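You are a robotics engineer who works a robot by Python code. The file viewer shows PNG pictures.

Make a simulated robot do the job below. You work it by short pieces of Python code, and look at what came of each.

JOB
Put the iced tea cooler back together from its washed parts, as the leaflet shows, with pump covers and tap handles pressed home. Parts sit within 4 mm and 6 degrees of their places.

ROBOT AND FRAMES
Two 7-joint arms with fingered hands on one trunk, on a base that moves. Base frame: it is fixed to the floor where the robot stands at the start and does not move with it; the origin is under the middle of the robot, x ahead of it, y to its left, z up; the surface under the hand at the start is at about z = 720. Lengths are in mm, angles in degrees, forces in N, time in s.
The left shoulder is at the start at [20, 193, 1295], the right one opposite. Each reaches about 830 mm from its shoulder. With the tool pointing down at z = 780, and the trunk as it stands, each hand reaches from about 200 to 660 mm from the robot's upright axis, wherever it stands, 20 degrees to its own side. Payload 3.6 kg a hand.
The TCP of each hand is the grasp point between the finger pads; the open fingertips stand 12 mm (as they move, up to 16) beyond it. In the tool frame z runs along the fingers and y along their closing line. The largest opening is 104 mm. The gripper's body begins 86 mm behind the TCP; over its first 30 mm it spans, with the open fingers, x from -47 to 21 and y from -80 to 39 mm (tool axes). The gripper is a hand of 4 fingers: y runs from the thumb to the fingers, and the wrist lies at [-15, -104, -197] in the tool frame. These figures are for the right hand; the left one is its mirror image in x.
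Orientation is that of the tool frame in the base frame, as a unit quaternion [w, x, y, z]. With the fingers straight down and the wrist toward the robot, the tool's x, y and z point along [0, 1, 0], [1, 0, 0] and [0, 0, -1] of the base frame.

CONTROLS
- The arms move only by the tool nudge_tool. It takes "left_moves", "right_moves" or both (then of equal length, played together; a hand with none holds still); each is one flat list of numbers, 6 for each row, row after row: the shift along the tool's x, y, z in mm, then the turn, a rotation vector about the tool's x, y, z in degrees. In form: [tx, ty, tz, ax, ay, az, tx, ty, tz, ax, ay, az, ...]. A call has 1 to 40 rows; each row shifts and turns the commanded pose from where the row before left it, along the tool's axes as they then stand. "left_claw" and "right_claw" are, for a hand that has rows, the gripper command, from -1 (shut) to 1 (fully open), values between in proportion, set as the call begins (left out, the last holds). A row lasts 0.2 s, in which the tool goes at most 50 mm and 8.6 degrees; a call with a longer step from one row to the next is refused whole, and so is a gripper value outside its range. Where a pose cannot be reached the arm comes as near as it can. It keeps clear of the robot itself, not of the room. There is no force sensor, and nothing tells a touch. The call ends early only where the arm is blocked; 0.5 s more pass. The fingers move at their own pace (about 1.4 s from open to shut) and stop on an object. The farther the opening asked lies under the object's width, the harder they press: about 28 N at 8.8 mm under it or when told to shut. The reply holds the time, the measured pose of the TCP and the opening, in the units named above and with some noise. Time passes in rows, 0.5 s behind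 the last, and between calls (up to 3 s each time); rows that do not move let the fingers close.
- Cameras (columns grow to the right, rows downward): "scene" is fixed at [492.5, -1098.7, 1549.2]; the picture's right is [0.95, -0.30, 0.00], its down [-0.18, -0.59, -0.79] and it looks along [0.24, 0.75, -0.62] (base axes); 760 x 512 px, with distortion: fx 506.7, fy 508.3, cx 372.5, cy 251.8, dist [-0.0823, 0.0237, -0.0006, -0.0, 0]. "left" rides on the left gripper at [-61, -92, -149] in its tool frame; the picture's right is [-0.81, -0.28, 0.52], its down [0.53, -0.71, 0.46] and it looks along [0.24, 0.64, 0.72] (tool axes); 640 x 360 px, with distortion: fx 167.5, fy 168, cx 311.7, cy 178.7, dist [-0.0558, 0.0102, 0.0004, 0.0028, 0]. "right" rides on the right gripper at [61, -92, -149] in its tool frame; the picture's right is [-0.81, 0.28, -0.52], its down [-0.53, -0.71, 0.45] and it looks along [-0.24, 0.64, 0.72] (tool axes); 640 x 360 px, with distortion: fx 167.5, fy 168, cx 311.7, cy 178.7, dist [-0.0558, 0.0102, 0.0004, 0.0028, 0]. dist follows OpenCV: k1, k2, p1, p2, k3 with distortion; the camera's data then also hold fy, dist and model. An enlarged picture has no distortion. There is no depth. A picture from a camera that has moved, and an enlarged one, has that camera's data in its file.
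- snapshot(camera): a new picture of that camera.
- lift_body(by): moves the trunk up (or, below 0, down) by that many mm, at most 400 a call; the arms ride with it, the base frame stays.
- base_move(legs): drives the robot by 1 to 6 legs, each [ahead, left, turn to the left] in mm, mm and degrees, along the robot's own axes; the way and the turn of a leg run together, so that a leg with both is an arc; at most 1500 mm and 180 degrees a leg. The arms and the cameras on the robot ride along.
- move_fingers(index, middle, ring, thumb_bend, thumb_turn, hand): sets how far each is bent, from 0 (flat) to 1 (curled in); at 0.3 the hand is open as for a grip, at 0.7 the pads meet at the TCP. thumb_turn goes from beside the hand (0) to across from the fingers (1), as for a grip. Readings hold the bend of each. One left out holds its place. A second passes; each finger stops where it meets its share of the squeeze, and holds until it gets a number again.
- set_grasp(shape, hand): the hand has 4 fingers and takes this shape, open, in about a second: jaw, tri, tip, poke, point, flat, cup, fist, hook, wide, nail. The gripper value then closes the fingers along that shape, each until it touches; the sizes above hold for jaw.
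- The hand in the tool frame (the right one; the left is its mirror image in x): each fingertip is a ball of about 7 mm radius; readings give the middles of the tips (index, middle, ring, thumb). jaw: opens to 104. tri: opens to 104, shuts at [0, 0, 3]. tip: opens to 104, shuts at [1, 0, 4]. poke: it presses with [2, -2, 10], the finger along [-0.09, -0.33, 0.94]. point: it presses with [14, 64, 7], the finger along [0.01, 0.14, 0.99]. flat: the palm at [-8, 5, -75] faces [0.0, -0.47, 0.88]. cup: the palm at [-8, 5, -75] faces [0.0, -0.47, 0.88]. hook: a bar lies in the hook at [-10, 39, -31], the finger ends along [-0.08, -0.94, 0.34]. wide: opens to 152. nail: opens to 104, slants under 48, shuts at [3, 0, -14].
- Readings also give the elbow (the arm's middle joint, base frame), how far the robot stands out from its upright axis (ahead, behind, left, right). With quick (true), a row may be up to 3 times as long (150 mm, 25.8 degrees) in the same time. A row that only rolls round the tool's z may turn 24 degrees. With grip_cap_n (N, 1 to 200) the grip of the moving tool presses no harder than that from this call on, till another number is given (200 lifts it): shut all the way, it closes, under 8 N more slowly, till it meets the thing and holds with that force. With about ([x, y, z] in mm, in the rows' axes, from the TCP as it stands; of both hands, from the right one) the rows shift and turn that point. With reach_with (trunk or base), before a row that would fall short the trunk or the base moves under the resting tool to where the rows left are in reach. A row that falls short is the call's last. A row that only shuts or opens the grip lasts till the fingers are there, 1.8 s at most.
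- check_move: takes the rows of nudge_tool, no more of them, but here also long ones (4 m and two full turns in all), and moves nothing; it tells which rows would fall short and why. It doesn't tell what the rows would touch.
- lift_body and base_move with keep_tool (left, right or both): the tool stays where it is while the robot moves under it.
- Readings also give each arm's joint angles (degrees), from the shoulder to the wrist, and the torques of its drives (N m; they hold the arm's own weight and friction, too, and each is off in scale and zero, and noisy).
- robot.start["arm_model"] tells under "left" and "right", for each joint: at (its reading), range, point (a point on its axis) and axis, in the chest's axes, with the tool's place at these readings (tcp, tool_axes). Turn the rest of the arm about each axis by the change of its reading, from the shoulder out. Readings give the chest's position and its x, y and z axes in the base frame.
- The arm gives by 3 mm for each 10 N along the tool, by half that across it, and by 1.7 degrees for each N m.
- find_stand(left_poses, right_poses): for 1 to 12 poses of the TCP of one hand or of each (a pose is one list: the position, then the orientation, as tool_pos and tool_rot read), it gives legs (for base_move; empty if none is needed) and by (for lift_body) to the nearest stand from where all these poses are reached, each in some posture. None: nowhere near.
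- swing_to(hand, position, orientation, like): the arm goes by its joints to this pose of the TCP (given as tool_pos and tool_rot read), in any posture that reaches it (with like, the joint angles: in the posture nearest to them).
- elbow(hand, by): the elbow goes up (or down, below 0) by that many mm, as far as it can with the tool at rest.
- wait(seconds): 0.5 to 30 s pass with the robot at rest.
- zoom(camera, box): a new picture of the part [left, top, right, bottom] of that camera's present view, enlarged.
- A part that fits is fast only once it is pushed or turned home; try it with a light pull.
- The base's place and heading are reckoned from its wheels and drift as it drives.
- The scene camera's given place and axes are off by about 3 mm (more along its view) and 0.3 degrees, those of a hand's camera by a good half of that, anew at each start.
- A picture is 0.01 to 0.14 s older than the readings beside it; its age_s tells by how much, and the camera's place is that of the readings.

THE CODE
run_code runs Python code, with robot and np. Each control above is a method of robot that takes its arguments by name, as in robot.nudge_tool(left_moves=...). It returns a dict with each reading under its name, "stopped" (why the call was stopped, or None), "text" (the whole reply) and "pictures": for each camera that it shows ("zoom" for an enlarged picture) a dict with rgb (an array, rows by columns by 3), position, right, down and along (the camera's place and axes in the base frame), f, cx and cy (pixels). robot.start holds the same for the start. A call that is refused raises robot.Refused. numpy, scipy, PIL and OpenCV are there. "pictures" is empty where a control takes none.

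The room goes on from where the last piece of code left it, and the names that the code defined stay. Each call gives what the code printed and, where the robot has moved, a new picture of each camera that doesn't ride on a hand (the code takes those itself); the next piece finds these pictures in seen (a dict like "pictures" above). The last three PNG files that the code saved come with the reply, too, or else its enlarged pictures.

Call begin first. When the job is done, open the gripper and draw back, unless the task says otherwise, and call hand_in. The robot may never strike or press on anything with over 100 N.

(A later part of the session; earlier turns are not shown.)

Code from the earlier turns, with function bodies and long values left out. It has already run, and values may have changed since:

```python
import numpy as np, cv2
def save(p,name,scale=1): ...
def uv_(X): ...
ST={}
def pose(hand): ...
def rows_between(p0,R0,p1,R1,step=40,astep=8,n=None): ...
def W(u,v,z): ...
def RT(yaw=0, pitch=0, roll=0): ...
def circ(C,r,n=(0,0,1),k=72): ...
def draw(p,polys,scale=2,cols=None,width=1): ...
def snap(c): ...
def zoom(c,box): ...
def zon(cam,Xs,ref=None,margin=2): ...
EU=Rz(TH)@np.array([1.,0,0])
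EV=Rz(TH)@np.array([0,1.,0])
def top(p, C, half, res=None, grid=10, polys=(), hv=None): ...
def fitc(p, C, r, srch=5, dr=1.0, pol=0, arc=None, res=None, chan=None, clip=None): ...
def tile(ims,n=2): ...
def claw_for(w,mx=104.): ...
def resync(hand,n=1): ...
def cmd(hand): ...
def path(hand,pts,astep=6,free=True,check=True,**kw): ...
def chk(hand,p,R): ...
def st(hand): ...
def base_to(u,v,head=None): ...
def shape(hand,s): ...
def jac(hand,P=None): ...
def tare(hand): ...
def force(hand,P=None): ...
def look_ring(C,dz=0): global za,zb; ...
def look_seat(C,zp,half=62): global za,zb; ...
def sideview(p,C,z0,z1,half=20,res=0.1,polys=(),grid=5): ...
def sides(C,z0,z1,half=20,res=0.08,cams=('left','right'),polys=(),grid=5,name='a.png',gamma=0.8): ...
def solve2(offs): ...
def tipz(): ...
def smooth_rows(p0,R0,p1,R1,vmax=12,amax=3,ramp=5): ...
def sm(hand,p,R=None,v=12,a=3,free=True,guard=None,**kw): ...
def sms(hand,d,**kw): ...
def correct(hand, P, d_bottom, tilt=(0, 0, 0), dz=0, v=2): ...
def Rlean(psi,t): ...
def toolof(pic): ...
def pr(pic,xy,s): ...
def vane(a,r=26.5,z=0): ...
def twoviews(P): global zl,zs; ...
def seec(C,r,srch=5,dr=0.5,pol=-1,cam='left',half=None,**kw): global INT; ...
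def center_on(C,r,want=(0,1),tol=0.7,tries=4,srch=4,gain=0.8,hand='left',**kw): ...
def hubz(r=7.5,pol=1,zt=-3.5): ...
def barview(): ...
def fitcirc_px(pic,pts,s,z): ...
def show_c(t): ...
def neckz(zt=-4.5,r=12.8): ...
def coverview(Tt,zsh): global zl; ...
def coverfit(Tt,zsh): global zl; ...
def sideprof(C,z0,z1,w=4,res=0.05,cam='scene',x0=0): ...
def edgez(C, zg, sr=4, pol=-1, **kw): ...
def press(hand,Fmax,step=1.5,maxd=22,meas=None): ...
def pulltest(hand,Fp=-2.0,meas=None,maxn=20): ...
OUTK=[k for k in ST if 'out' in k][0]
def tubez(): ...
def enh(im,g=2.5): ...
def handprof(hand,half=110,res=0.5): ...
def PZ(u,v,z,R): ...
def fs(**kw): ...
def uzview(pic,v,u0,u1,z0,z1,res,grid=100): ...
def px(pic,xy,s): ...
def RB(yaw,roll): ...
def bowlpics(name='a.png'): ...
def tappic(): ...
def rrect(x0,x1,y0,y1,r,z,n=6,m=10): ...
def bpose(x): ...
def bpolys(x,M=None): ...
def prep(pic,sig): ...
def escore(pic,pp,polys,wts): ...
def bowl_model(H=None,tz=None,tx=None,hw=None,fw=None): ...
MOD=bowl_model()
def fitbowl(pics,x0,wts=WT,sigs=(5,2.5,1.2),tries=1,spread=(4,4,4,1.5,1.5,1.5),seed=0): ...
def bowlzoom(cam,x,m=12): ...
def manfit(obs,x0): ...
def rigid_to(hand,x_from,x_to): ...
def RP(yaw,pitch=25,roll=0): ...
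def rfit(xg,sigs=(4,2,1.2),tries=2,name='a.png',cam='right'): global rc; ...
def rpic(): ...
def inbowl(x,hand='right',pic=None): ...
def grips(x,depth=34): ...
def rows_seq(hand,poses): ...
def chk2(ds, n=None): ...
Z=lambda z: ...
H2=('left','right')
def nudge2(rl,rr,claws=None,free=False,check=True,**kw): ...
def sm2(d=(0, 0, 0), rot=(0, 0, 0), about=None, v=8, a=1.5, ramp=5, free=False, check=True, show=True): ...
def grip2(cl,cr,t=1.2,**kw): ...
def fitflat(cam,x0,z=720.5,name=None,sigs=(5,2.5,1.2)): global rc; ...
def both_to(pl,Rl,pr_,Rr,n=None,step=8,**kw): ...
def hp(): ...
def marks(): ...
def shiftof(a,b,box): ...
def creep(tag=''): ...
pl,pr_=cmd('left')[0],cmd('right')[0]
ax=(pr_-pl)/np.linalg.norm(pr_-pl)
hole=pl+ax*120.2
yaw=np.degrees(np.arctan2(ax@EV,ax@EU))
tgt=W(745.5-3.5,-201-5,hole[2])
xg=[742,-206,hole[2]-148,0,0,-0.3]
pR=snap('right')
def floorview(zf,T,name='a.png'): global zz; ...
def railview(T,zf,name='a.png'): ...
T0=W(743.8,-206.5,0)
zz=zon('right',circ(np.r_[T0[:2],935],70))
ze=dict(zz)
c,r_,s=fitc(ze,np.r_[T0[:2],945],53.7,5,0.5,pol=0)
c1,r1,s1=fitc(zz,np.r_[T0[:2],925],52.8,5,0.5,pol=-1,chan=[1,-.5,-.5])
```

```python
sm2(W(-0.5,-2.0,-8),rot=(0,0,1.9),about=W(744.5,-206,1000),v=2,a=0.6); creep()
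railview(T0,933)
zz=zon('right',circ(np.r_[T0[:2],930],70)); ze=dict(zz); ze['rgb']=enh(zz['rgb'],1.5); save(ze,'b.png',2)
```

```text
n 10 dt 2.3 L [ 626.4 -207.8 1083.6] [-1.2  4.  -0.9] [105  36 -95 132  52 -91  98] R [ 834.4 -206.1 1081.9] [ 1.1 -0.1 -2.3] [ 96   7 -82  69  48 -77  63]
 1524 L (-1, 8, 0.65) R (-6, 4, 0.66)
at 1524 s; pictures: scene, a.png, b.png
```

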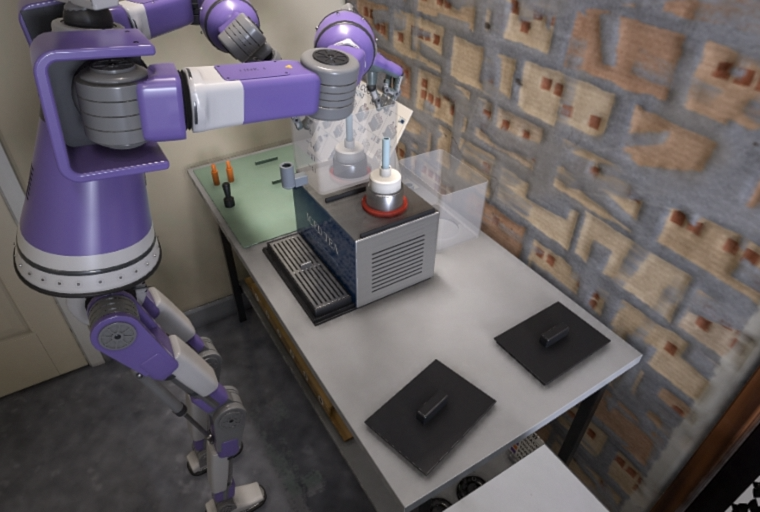

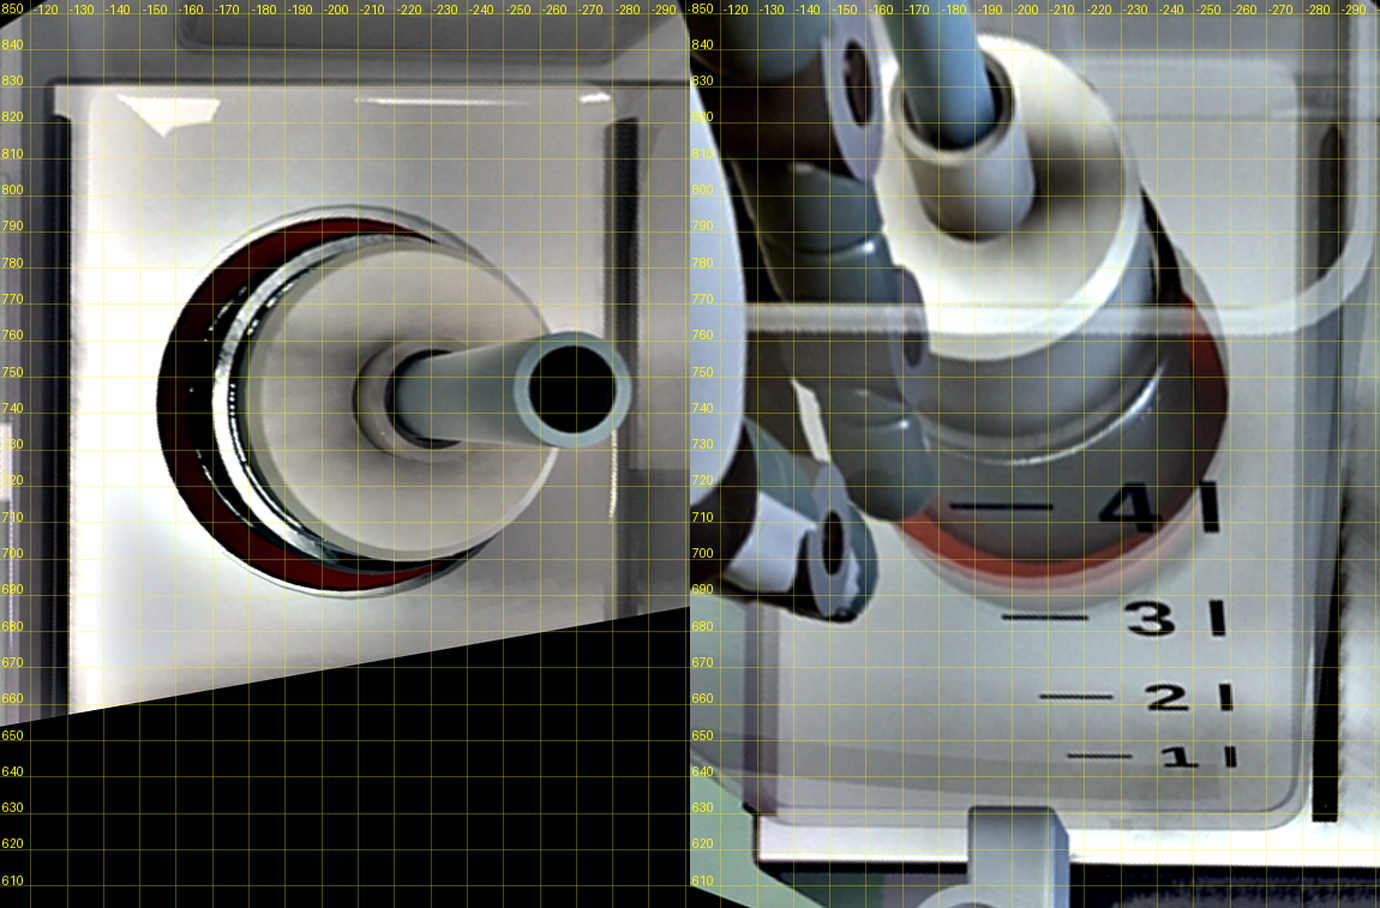

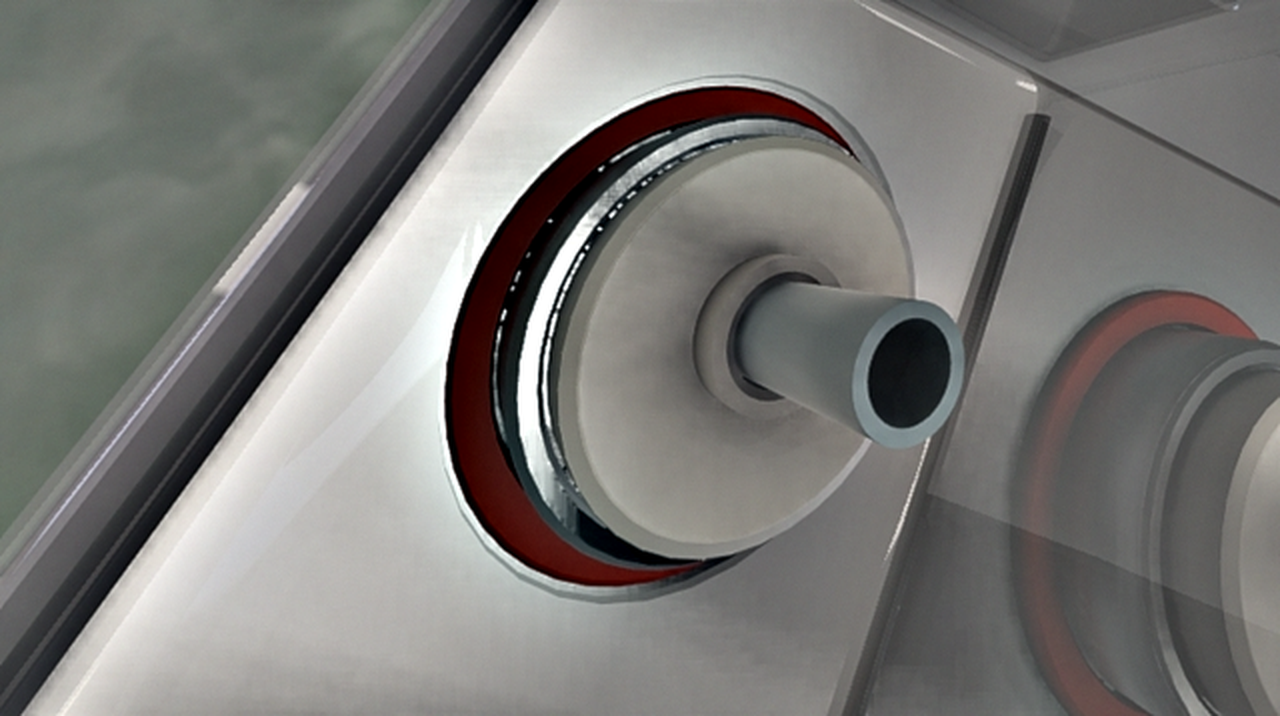

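```python
def down2(dist,step=2.0,fmax=4.0,retare=True):
    if retare: tare('left'); tare('right')
    s=0
    while s<dist-1e-6:
        rows=[rows_between(*cmd(h_),cmd(h_)[0]+Z(-step),cmd(h_)[1],n=2) for h_ in H2]; nudge2(rows[0],rows[1],check=False); s+=step
        Fl,Fr=force('left'),force('right'); print(' cmd %.1f zL %.1f zR %.1f'%(cmd('left')[0][2],pose('left')[0][2],pose('right')[0][2]),uv_(Fl),uv_(Fr))
        if min(Fl[2],Fr[2])>fmax or max(Fl[2],Fr[2])>fmax+4: return True
    return False
print(down2(22)); creep()
railview(T0,922)
sc=bowlzoom('scene',[745,-201,921,0,0,0]); save(draw(sc,[],1.5),'b.png')
```

```text
cmd 1082.5 zL 1081.0 zR 1079.5 [ 1.  -0.  -0.9] [-1.5  0.3  0.7]
 cmd 1080.5 zL 1079.6 zR 1081.0 [-1.   0.3 -0.1] [0.8 0.9 0.5]
 cmd 1078.5 zL 1077.0 zR 1079.2 [-1.1 -0.  -0.6] [ 0.9  0.3 -0.1]
 cmd 1076.5 zL 1075.6 zR 1076.0 [-0.1  0.1 -0. ] [ 0.4  0.4 -0.1]
 cmd 1074.5 zL 1074.0 zR 1073.2 [ 0.5  0.2 -0.5] [ 0.2  0.9 -1.2]
 cmd 1072.5 zL 1070.9 zR 1071.4 [ 0.6  0.6 -0.3] [-0.2  0.6 -0.3]
 cmd 1070.5 zL 1068.9 zR 1069.7 [ 0.4 -0.1 -0.8] [-0.5  0.3  0.2]
 cmd 1068.5 zL 1068.5 zR 1068.4 [-0.2  0.   2.3] [1.6 0.6 2.1]
 cmd 1066.5 zL 1067.4 zR 1067.9 [-1.2  1.8  8.2] [3.4 1.  5.6]
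True
 1531 L (1, 7, 0.7) R (-4, -2, 0.63)
at 1531 s; pictures: scene, a.png, b.png
```

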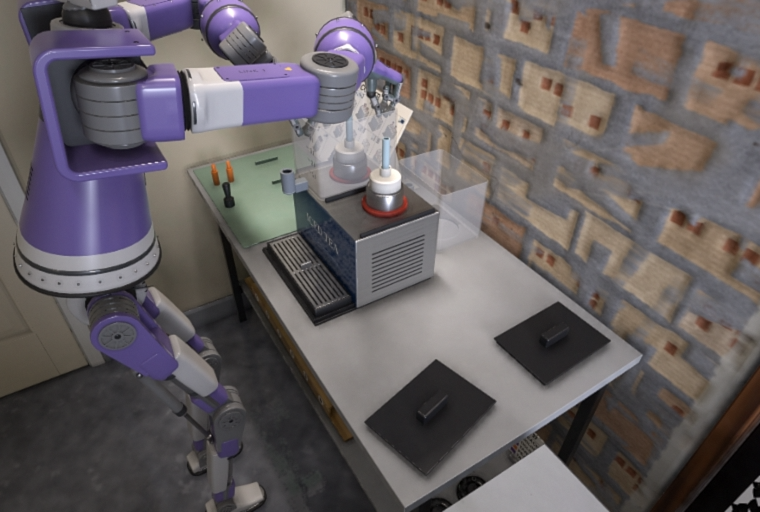

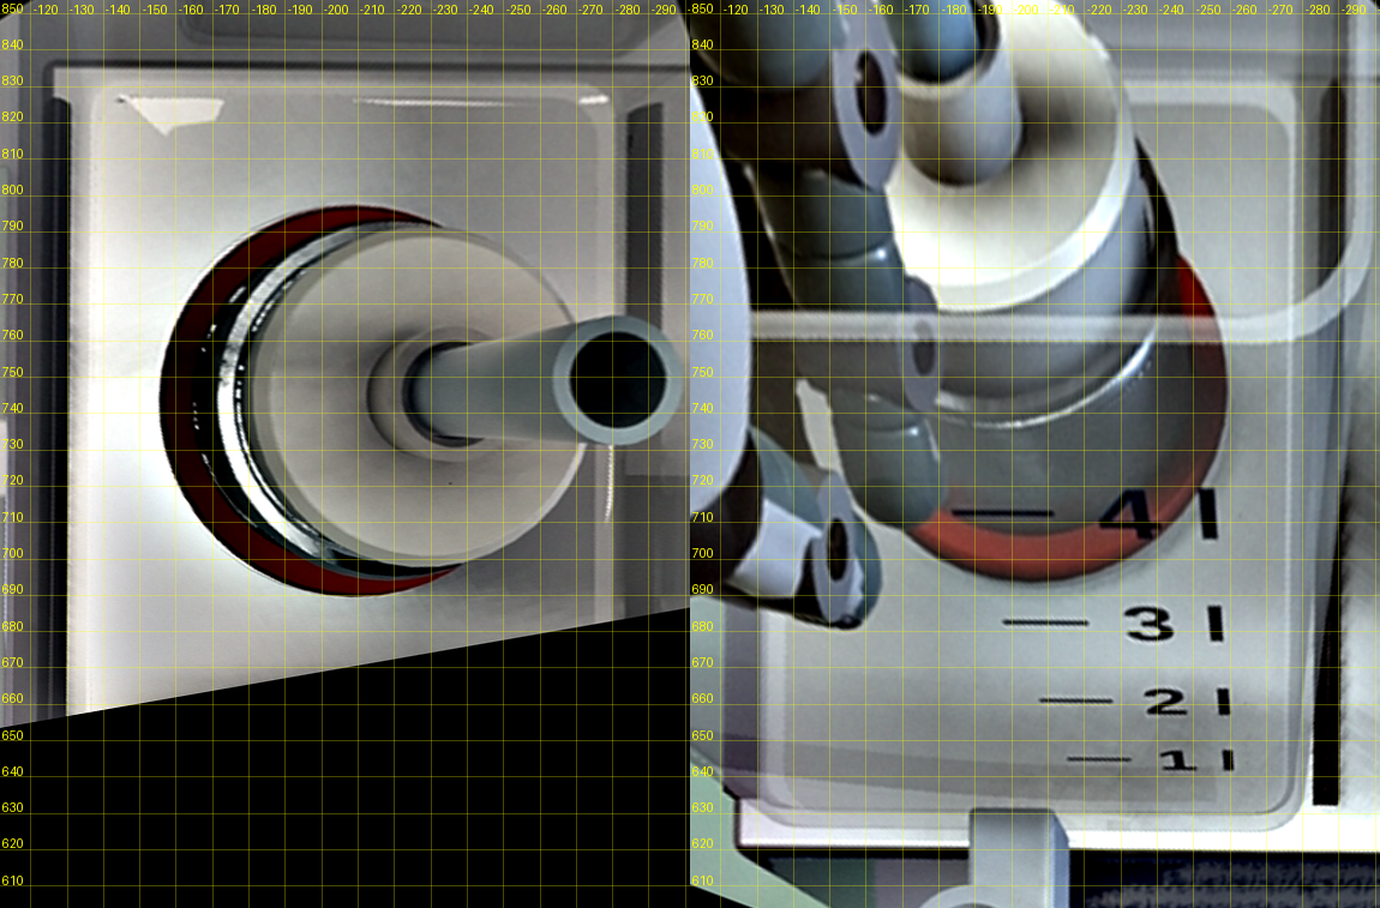

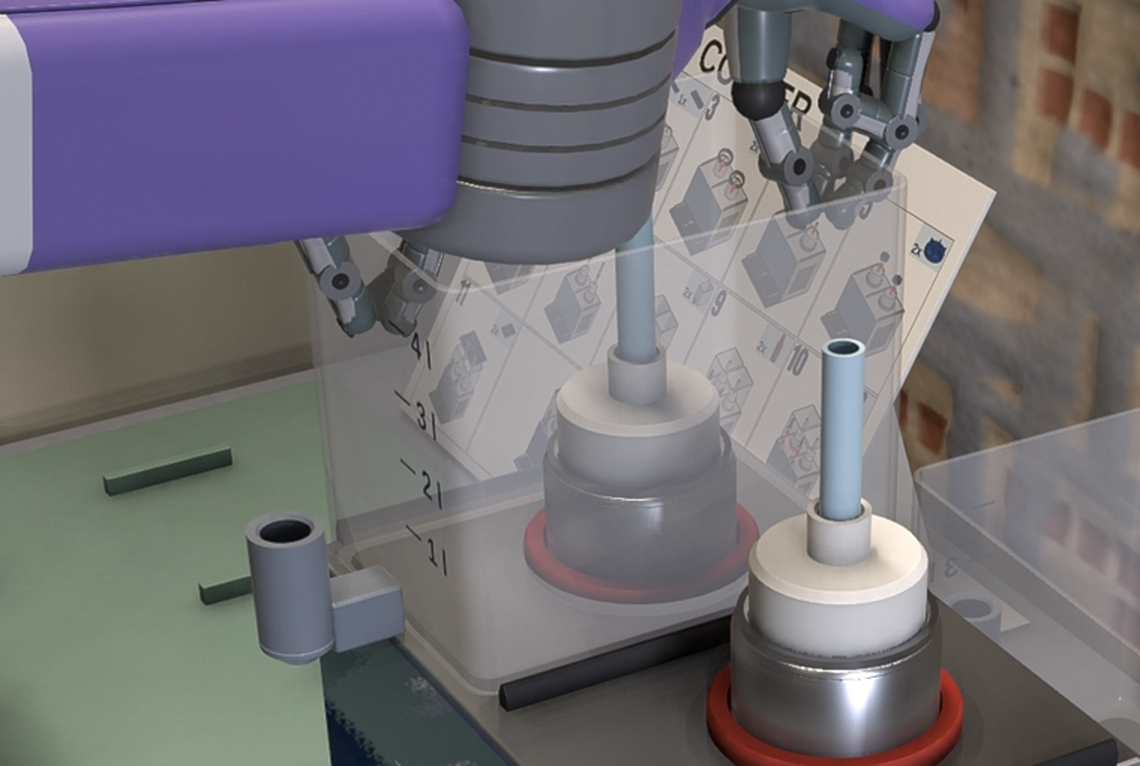

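```python
sm2(Z(2.0),v=1,show=False)
grip2(claw_for(14),claw_for(14),t=0.8); sm2(Z(4),v=2,show=False)
grip2(claw_for(52),claw_for(52),t=1.0); print(uv_(force('left')),uv_(force('right')))
sm2(Z(80),v=10,free=True); resync('left',2); resync('right',2)
xs=fitflat('scene',[745.5,-201,920.7,0,0,0],z=920.7,name='a.png',sigs=(2,1.2))
railview(T0,922,name='b.png')
```

```text
L 14.4 [[-8.5, 13.9, 3.2], [8.1, 14.0, 4.3], [25.0, -7.0, -54.7], [0.0, -14.4, 3.5]] 
R 15.7 [[8.6, 13.9, 4.1], [-8.9, 13.7, 3.2], [-24.8, -6.8, -56.0], [-0.2, -15.7, 2.8]]
L 50.8 [[-8.2, 32.7, 4.1], [8.0, 33.5, 3.5], [25.0, -7.0, -54.7], [0.2, -34.0, 2.9]] 
R 51.4 [[9.0, 32.6, 4.2], [-8.2, 32.8, 2.9], [-24.7, -6.8, -55.7], [0.4, -34.1, 2.5]]
[-1.7 -0.1  2.8] [1.6 0.5 3.3]
n 13 dt 3.1 L [ 625.7 -207.8 1150.9] [-1.4  2.9 -1.2] [112  36 -89 131  64 -94  95] R [ 833.9 -207.1 1152.1] [ 0.4 -0.8 -0.1] [102   6 -79  68  54 -82  60]
scene [746.7, -199.3, 920.7, 0.0, 0.0, 0.0] 3.47
at 1541 s; pictures: scene, a.png, b.png
```

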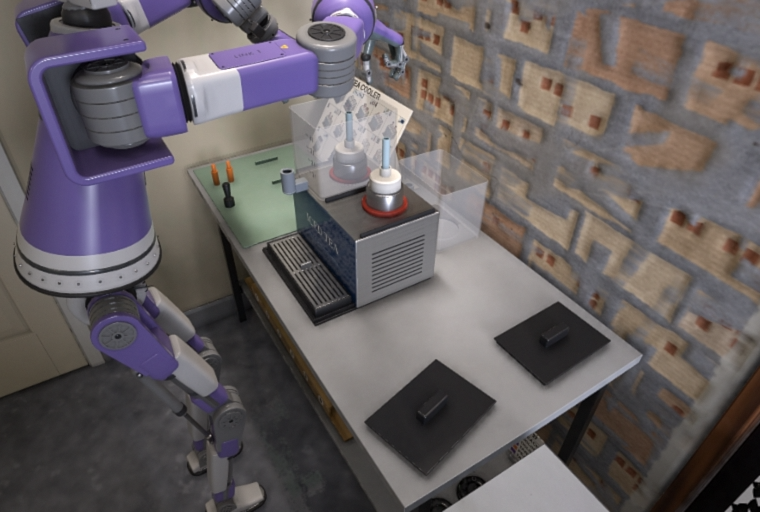

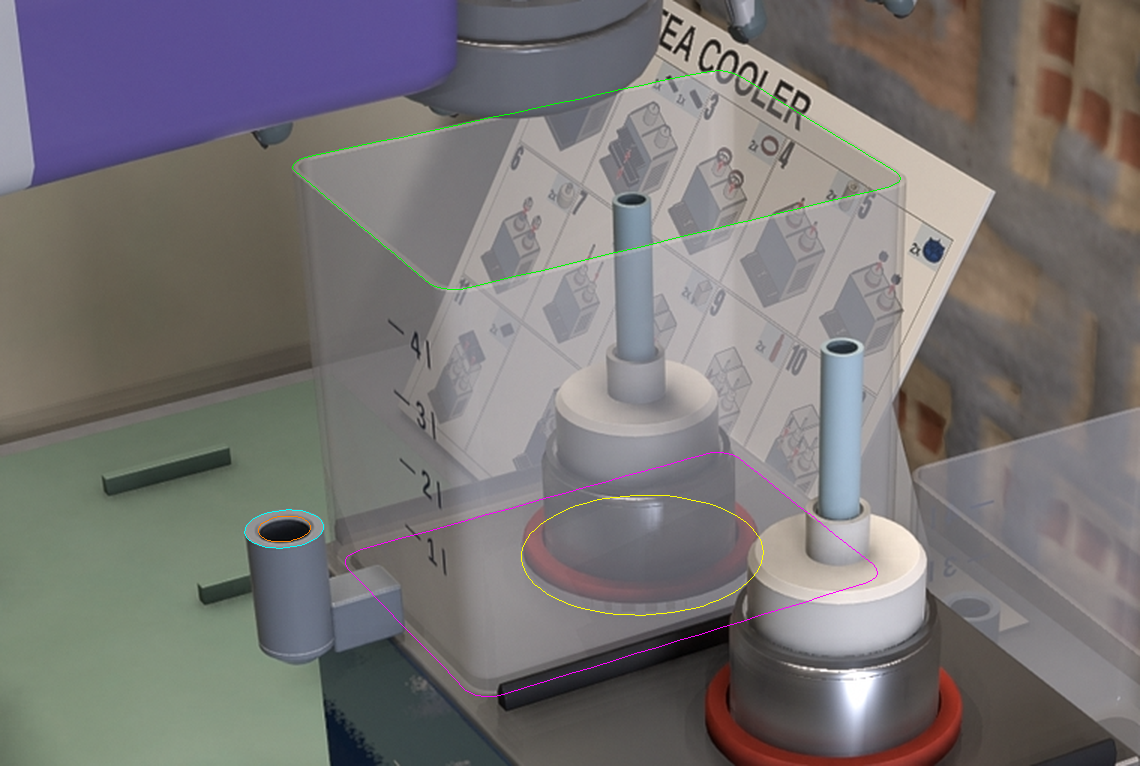

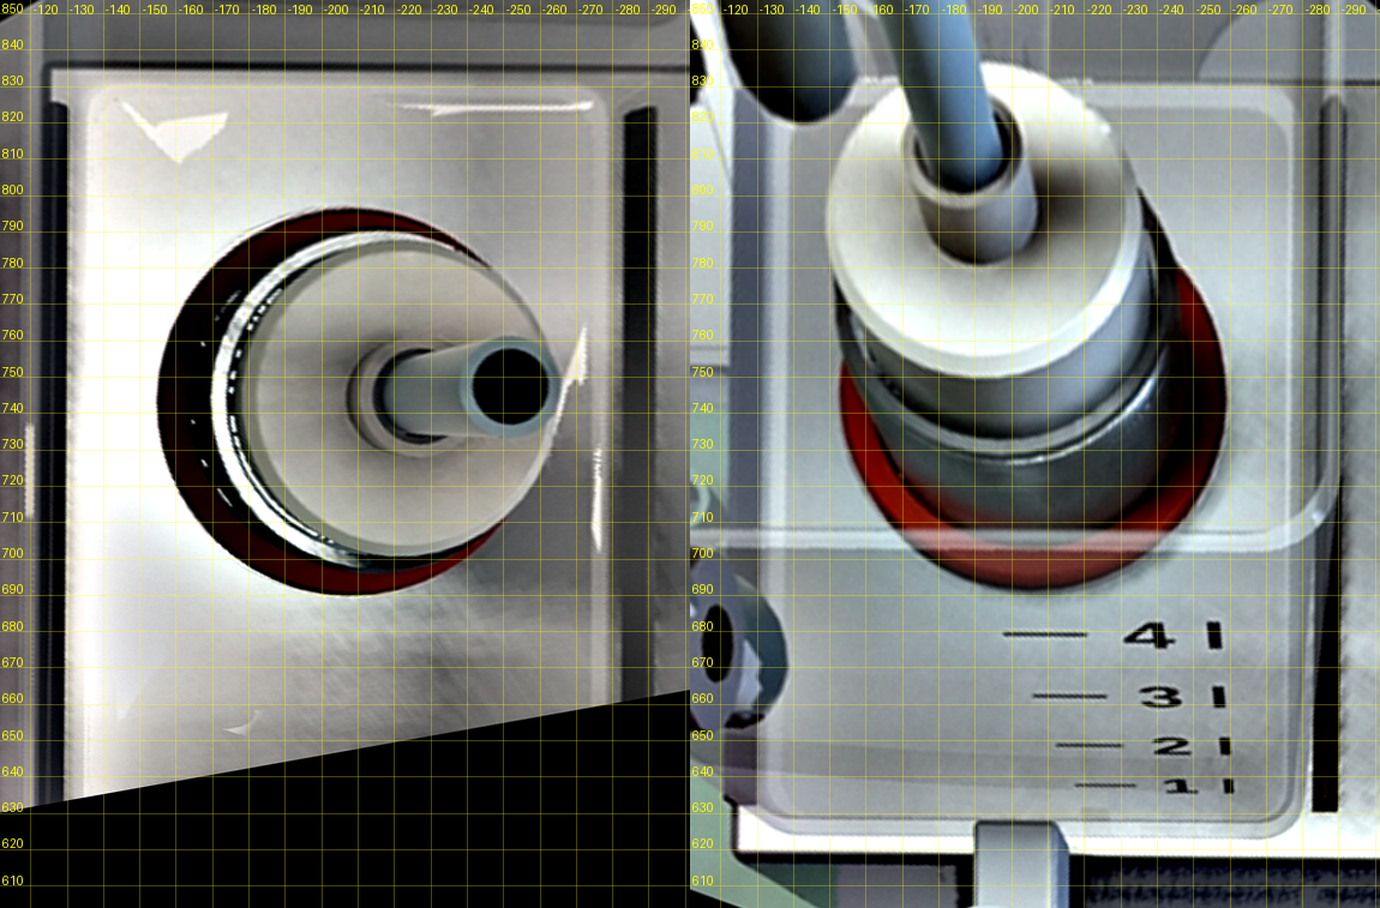

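```python
path('left',[(W(630,-60,1160),RT(0),25),(W(600,100,1120),RT(10),25),(W(555,165,1070),RT(20),25)]); st('left')
path('right',[(W(800,-450,1160),RT(0),25),(W(680,-520,1050),RT(0),25)]); st('right'); print(ST[OUTK])
zl_=zoom('scene',[470,280,640,400]); save(zl_,'a.png',1.6)
save(tile([top(zl_,W(940,-747,z),125,0.4,20,hv=100) for z in (724,732,755)],3),'b.png')
```

```text
left [ 558.3  166.5 1070.5] err [2.2 1.  0.3] [-0.2  0.  -0.1] w 50.8 q [103 108 -97 133  58 -61  53] elb [ 179  240 1286]
right [ 678.9 -520.4 1049.7] err [-0.7 -0.2 -0.2] [ 0.2 -0.1 -0.1] w 51.4 q [ 82  72 -76 124  51 -66  58] elb [ 369 -742 1258]
[514.0, 260.0, 562.0, 550.0]
at 1550 s; pictures: scene, a.png, b.png
```

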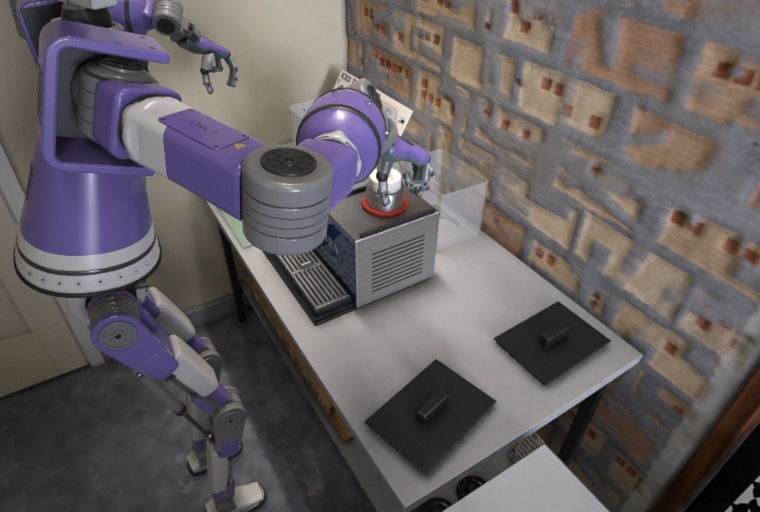

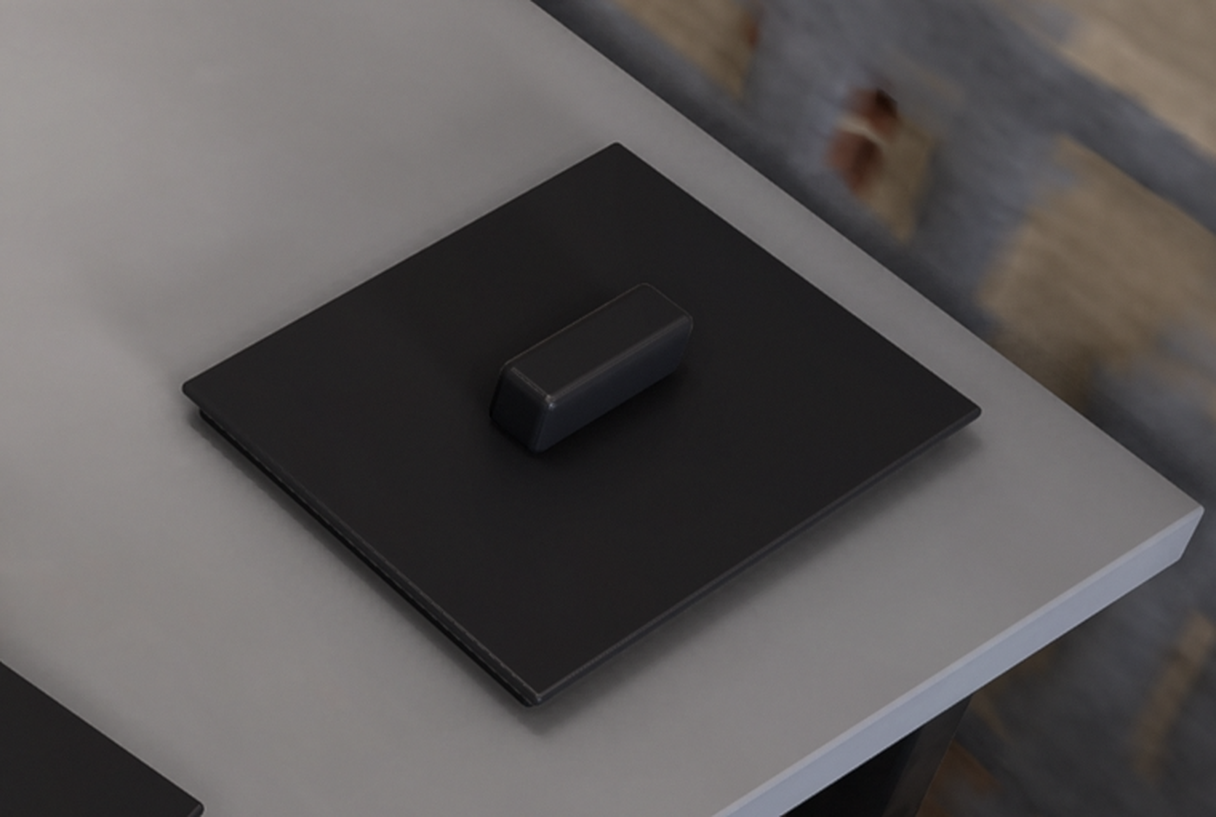

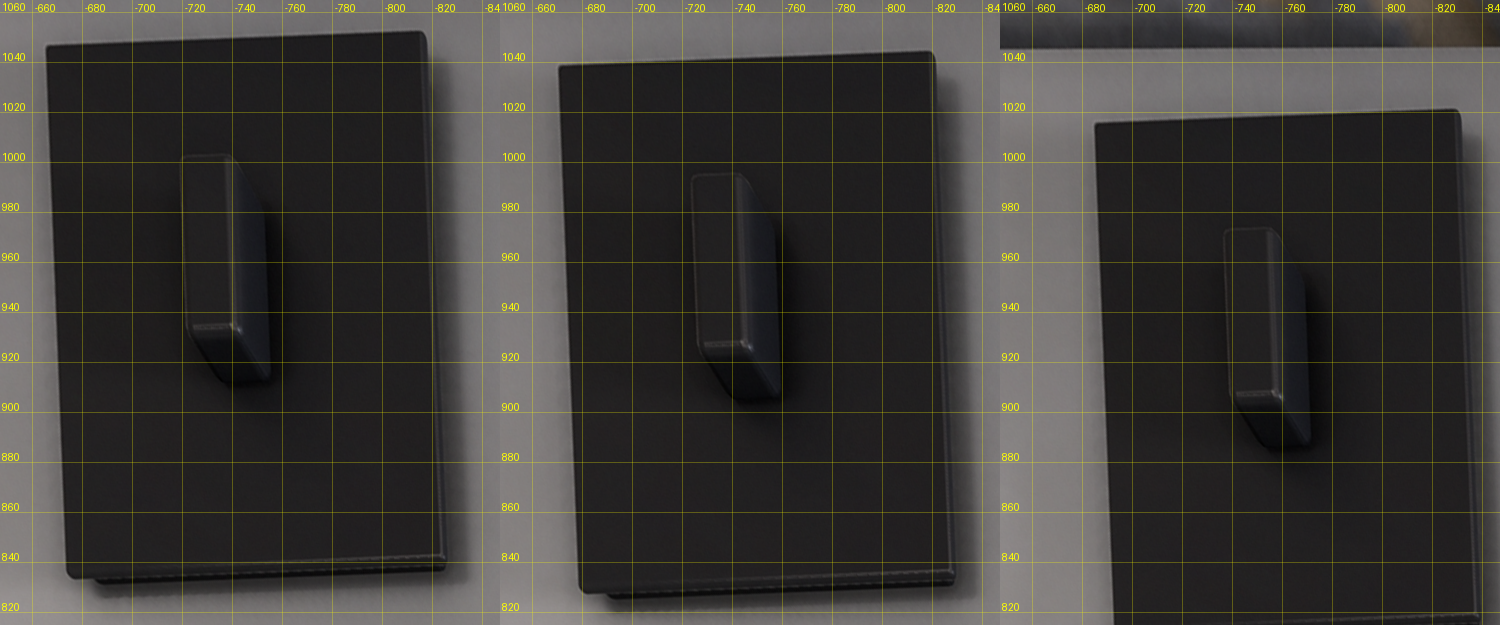

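```python
import datetime, inspect
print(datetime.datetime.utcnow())
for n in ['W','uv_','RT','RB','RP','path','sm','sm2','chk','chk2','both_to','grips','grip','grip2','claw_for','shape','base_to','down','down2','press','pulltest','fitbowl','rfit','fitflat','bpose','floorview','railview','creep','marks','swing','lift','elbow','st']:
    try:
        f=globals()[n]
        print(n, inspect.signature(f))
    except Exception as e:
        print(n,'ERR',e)
st()
```

```text
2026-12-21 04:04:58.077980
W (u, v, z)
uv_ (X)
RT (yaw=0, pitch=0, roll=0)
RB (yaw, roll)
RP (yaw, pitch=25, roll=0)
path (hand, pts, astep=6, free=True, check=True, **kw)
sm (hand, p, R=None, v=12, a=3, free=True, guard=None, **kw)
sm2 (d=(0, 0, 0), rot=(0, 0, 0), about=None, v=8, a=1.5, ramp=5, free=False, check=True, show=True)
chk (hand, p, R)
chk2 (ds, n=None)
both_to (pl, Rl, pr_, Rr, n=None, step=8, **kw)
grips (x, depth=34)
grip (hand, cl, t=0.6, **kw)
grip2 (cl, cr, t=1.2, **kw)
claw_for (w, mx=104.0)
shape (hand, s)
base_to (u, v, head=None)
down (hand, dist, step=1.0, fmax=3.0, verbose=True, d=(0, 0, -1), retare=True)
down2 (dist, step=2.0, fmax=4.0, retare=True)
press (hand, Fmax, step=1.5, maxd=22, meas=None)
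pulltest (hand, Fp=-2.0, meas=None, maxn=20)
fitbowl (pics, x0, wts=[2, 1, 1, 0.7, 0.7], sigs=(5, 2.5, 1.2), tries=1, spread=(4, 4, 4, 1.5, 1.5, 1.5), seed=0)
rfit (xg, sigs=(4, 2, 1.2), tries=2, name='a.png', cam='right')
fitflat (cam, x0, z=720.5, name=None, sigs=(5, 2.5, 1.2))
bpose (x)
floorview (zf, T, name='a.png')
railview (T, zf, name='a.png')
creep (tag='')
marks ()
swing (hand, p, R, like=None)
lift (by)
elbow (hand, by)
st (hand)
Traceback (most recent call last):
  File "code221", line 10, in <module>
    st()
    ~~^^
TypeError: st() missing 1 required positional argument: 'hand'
at 1550 s; pictures: none, as the robot has not moved
```

```python
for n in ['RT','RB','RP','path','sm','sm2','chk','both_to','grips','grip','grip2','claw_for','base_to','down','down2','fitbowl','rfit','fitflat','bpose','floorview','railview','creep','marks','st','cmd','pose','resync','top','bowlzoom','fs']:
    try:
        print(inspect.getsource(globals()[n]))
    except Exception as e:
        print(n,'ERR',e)
st('left'); st('right')
p=snap('scene'); save(p['rgb'],'a.png')
```

```text
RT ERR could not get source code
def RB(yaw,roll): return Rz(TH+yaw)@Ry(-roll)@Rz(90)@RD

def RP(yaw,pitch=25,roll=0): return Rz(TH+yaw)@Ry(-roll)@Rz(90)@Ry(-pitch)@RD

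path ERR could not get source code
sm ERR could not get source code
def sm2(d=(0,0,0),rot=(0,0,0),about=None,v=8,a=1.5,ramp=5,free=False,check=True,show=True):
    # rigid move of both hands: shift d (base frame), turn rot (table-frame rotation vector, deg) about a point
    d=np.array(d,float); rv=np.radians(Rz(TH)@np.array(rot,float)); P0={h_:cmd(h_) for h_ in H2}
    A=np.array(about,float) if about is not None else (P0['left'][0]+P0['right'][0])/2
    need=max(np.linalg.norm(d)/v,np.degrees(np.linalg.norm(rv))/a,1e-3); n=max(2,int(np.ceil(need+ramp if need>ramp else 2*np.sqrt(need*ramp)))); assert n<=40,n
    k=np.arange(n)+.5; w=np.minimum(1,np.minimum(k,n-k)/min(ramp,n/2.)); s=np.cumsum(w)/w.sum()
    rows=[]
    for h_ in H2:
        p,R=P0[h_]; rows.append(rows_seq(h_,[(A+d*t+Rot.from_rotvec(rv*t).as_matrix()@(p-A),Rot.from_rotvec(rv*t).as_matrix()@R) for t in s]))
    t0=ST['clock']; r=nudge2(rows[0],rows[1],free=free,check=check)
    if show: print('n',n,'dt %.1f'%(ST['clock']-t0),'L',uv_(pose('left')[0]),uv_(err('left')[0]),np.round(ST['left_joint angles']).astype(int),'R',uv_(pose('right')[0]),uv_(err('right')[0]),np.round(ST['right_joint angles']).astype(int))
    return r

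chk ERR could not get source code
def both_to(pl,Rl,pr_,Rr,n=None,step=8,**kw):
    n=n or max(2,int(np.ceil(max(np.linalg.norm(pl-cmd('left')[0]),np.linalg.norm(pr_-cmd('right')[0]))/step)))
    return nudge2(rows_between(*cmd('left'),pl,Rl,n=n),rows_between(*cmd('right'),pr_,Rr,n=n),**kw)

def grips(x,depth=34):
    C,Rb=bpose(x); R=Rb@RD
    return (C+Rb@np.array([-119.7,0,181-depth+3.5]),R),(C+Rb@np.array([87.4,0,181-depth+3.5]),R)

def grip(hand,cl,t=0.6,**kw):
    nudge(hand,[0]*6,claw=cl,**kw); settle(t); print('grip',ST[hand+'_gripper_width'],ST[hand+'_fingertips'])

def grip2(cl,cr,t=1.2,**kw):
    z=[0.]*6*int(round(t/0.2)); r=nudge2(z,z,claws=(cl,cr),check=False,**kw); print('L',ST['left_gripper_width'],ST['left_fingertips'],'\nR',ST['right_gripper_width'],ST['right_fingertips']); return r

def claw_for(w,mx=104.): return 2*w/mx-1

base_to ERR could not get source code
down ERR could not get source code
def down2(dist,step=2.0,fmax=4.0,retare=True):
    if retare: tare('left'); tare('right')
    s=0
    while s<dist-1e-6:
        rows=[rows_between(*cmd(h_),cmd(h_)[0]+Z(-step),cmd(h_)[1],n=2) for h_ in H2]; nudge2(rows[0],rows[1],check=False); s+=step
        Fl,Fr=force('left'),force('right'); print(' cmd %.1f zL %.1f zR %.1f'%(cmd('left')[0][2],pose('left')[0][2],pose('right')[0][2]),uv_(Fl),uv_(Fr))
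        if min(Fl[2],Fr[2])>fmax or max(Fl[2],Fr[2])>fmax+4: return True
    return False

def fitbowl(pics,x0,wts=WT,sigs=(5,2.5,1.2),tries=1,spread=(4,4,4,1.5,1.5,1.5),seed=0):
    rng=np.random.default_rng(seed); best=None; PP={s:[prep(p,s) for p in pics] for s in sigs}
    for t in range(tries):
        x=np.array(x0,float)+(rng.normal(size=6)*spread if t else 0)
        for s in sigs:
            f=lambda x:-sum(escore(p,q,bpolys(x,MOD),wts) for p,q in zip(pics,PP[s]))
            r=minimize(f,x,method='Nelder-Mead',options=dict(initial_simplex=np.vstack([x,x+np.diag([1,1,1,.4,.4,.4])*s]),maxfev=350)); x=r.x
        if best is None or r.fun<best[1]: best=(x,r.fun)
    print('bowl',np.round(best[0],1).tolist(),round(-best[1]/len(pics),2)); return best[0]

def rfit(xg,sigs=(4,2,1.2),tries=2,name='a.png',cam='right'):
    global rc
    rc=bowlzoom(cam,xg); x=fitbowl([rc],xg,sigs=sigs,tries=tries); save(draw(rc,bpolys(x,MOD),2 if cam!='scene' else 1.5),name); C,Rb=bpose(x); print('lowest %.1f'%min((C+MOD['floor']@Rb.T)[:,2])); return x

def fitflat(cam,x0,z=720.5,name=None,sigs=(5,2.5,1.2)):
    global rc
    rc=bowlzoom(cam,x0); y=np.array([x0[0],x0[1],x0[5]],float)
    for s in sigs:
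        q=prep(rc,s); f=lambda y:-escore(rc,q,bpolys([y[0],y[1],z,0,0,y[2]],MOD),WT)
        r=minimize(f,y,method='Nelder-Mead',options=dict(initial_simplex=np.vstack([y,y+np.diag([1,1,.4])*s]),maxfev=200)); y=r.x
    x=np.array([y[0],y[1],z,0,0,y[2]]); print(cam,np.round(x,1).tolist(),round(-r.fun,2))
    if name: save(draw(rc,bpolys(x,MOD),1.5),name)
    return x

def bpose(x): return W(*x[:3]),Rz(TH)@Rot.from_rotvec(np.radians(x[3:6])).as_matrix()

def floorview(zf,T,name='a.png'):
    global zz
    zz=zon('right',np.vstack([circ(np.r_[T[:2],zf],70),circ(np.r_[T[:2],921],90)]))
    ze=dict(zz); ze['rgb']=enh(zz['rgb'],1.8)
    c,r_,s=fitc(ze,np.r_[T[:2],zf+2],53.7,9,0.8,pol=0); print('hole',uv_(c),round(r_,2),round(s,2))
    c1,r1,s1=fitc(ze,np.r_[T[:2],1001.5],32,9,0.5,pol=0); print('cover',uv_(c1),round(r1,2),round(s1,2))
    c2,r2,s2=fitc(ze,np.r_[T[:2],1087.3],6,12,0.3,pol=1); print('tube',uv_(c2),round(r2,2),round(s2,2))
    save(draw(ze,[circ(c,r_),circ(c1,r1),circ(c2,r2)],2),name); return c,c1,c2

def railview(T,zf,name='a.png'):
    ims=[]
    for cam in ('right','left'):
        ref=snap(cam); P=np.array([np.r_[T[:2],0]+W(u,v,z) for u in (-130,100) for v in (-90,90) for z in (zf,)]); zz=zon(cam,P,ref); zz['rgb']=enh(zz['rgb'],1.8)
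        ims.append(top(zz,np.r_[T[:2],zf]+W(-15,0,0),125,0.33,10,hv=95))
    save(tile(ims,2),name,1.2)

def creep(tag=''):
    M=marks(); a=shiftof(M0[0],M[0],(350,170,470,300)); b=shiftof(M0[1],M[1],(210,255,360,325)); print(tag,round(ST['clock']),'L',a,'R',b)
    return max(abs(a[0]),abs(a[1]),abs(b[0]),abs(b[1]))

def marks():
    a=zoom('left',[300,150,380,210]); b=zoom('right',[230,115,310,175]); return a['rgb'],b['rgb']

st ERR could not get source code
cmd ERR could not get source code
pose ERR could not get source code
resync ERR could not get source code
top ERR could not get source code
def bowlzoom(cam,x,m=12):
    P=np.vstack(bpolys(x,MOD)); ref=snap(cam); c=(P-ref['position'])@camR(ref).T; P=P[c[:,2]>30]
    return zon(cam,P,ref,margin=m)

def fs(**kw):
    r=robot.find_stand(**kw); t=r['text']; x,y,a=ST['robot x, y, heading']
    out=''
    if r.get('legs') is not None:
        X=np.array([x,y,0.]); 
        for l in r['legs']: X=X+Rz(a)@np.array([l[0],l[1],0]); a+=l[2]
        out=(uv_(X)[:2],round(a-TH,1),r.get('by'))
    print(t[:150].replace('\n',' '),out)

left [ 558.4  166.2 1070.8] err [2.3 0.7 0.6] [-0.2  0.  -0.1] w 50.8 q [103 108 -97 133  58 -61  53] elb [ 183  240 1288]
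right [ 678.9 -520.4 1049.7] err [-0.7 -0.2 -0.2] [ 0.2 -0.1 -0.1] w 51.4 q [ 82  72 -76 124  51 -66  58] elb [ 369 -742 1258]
at 1550 s; pictures: a.png
```

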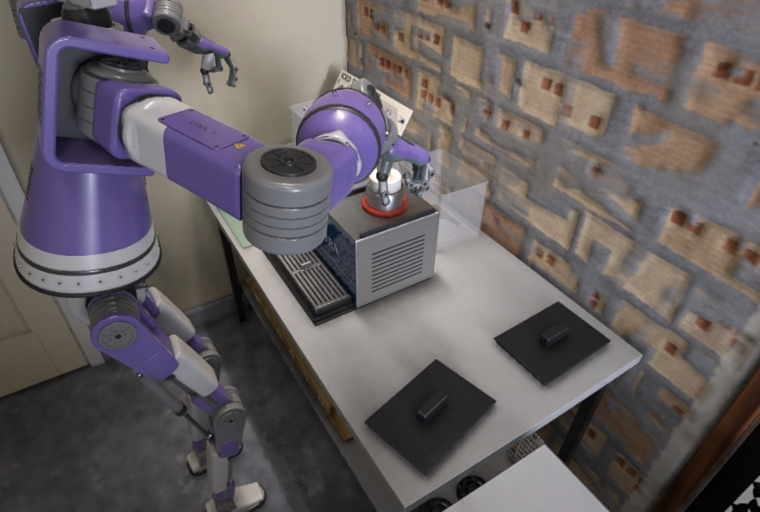

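```python
print(chk('left',W(558,166,1230),RT(20)))
sm('left',W(558,166,1230),RT(20),v=25)
st('left')
print(ST.keys())
```

```text
every row is in reach
left fingertips at the last pose, as now bent (base frame): [[536.0, 302.0, 1226.0], [527.0, 316.0, 1226.0], [484.0, 308.0, 1285.0], [475.0, 272.0, 1227.0]]
left [ 555.9  164.4 1230.9] err [-1.6 -1.2  0.7] [-0.2  0.1 -0.2] w 50.9 q [113 101 -70 127  81 -89  43] elb [ 215  245 1296]
dict_keys(['stopped', 'clock', 'left_tool_pos', 'left_tool_rot', 'left_gripper_width', 'left_shape', 'left_bend', 'left_fingertips', 'left_joint angles', 'left_joint torques', 'left_elbow', 'right_tool_pos', 'right_tool_rot', 'right_gripper_width', 'right_shape', 'right_bend', 'right_fingertips', 'right_joint angles', 'right_joint torques', 'right_elbow', 'trunk travel left (down, up)', 'robot x, y, heading', 'stands out', 'chest position', 'chest axes', "left joints allow a turn about the tool's z of", "right joints allow a turn about the tool's z of", 'right hand out of reach, approached as far as the arm can'])
at 1553 s; pictures: scene
```

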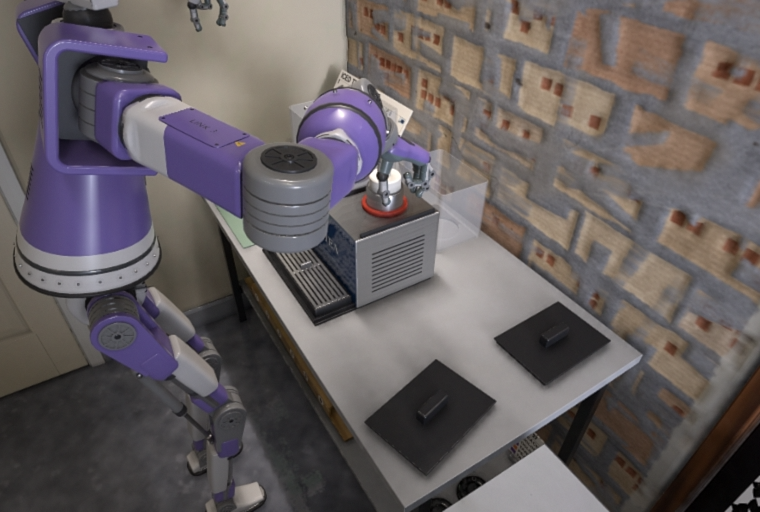

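```python
base_to(230,-540); print(ST['stopped'],ST['stands out'])
base_to(365,-540); print(ST['stopped'],ST['stands out'], ST['robot x, y, heading'])
st('left'); st('right')
a=snap('right'); b=snap('left'); save(tile([a['rgb'],b['rgb']],1),'a.png',1.5)
```

```text
base [ 228.3 -536.4] 13.1
None [513.0, 260.0, 569.0, 551.0]
base [ 359.9 -542.9] 13.7
None [513.0, 260.0, 569.0, 550.0] [476.7, -443.9, 13.7]
left [ 686.  -117.4 1230.9] err [-1.6 -1.2  0.7] [-0.2  0.1 -0.2] w 50.9 q [113 101 -70 127  81 -89  43] elb [ 347  -38 1297]
right [ 804.5 -804.6 1048.8] err [-0.6 -0.4 -0.2] [ 0.2 -0.1 -0.1] w 51.4 q [ 84  73 -79 124  51 -66  58] elb [  498 -1023  1259]
at 1558 s; pictures: scene, a.png
```

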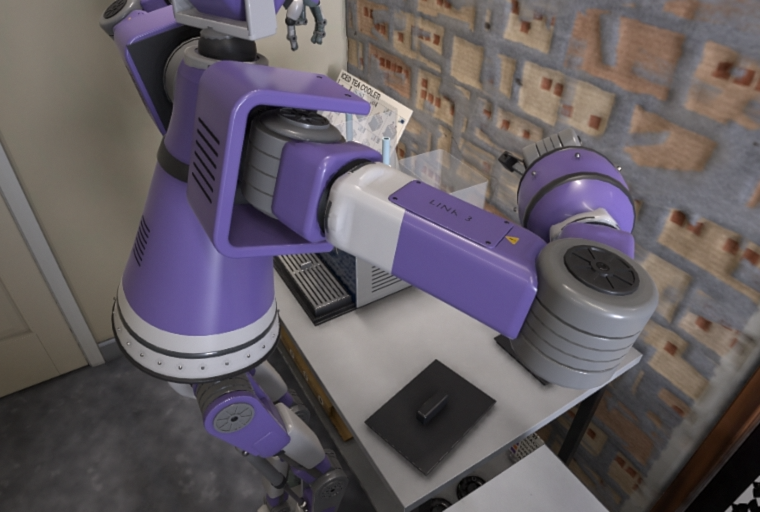

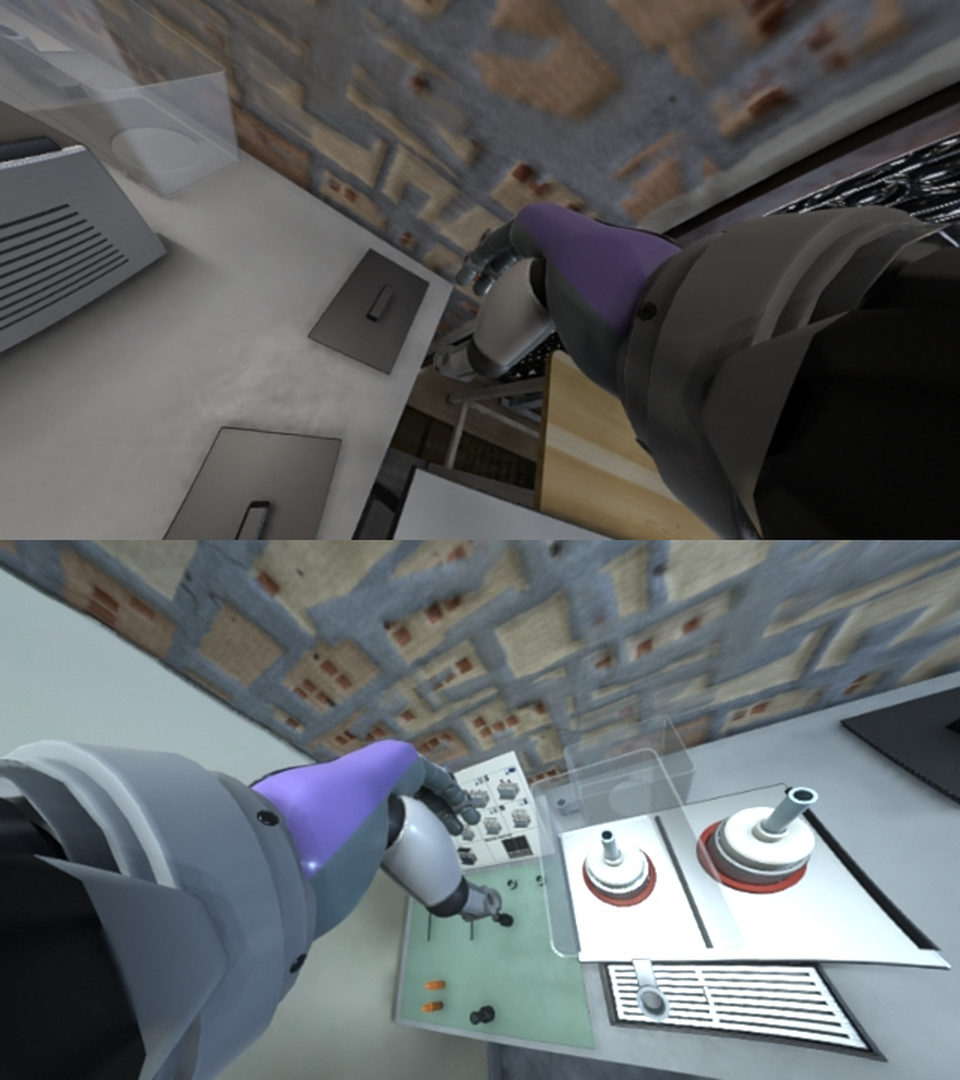

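```python
print(chk('right',W(934,-753,748),RT(2)))
sm('right',W(925,-753,830),RT(2),v=25)
shape('right','jaw')
st('right')
r=snap('right'); 
zz=zon('right',np.array([W(937+a,-749+b,735) for a in(-125,125) for b in(-95,95)]),r)
zz['rgb']=enh(zz['rgb'],1.5)
save(zz['rgb'],'a.png')
save(top(zz,W(937,-749,756),120,0.33,10),'b.png')
```

```text
every row is in reach
right fingertips at the last pose, as now bent (base frame): [[1113.0, -496.0, 744.0], [1118.0, -513.0, 745.0], [1084.0, -539.0, 803.0], [1051.0, -522.0, 745.0]]
right [ 924.6 -750.9  828.7] err [-0.3  1.6 -1. ] [ 0.2 -0.  -0.3] w 98.0 q [ 68  39 -86  74  36 -40  57] elb [ 597 -911 1153]
at 1564 s; pictures: scene, a.png, b.png
```

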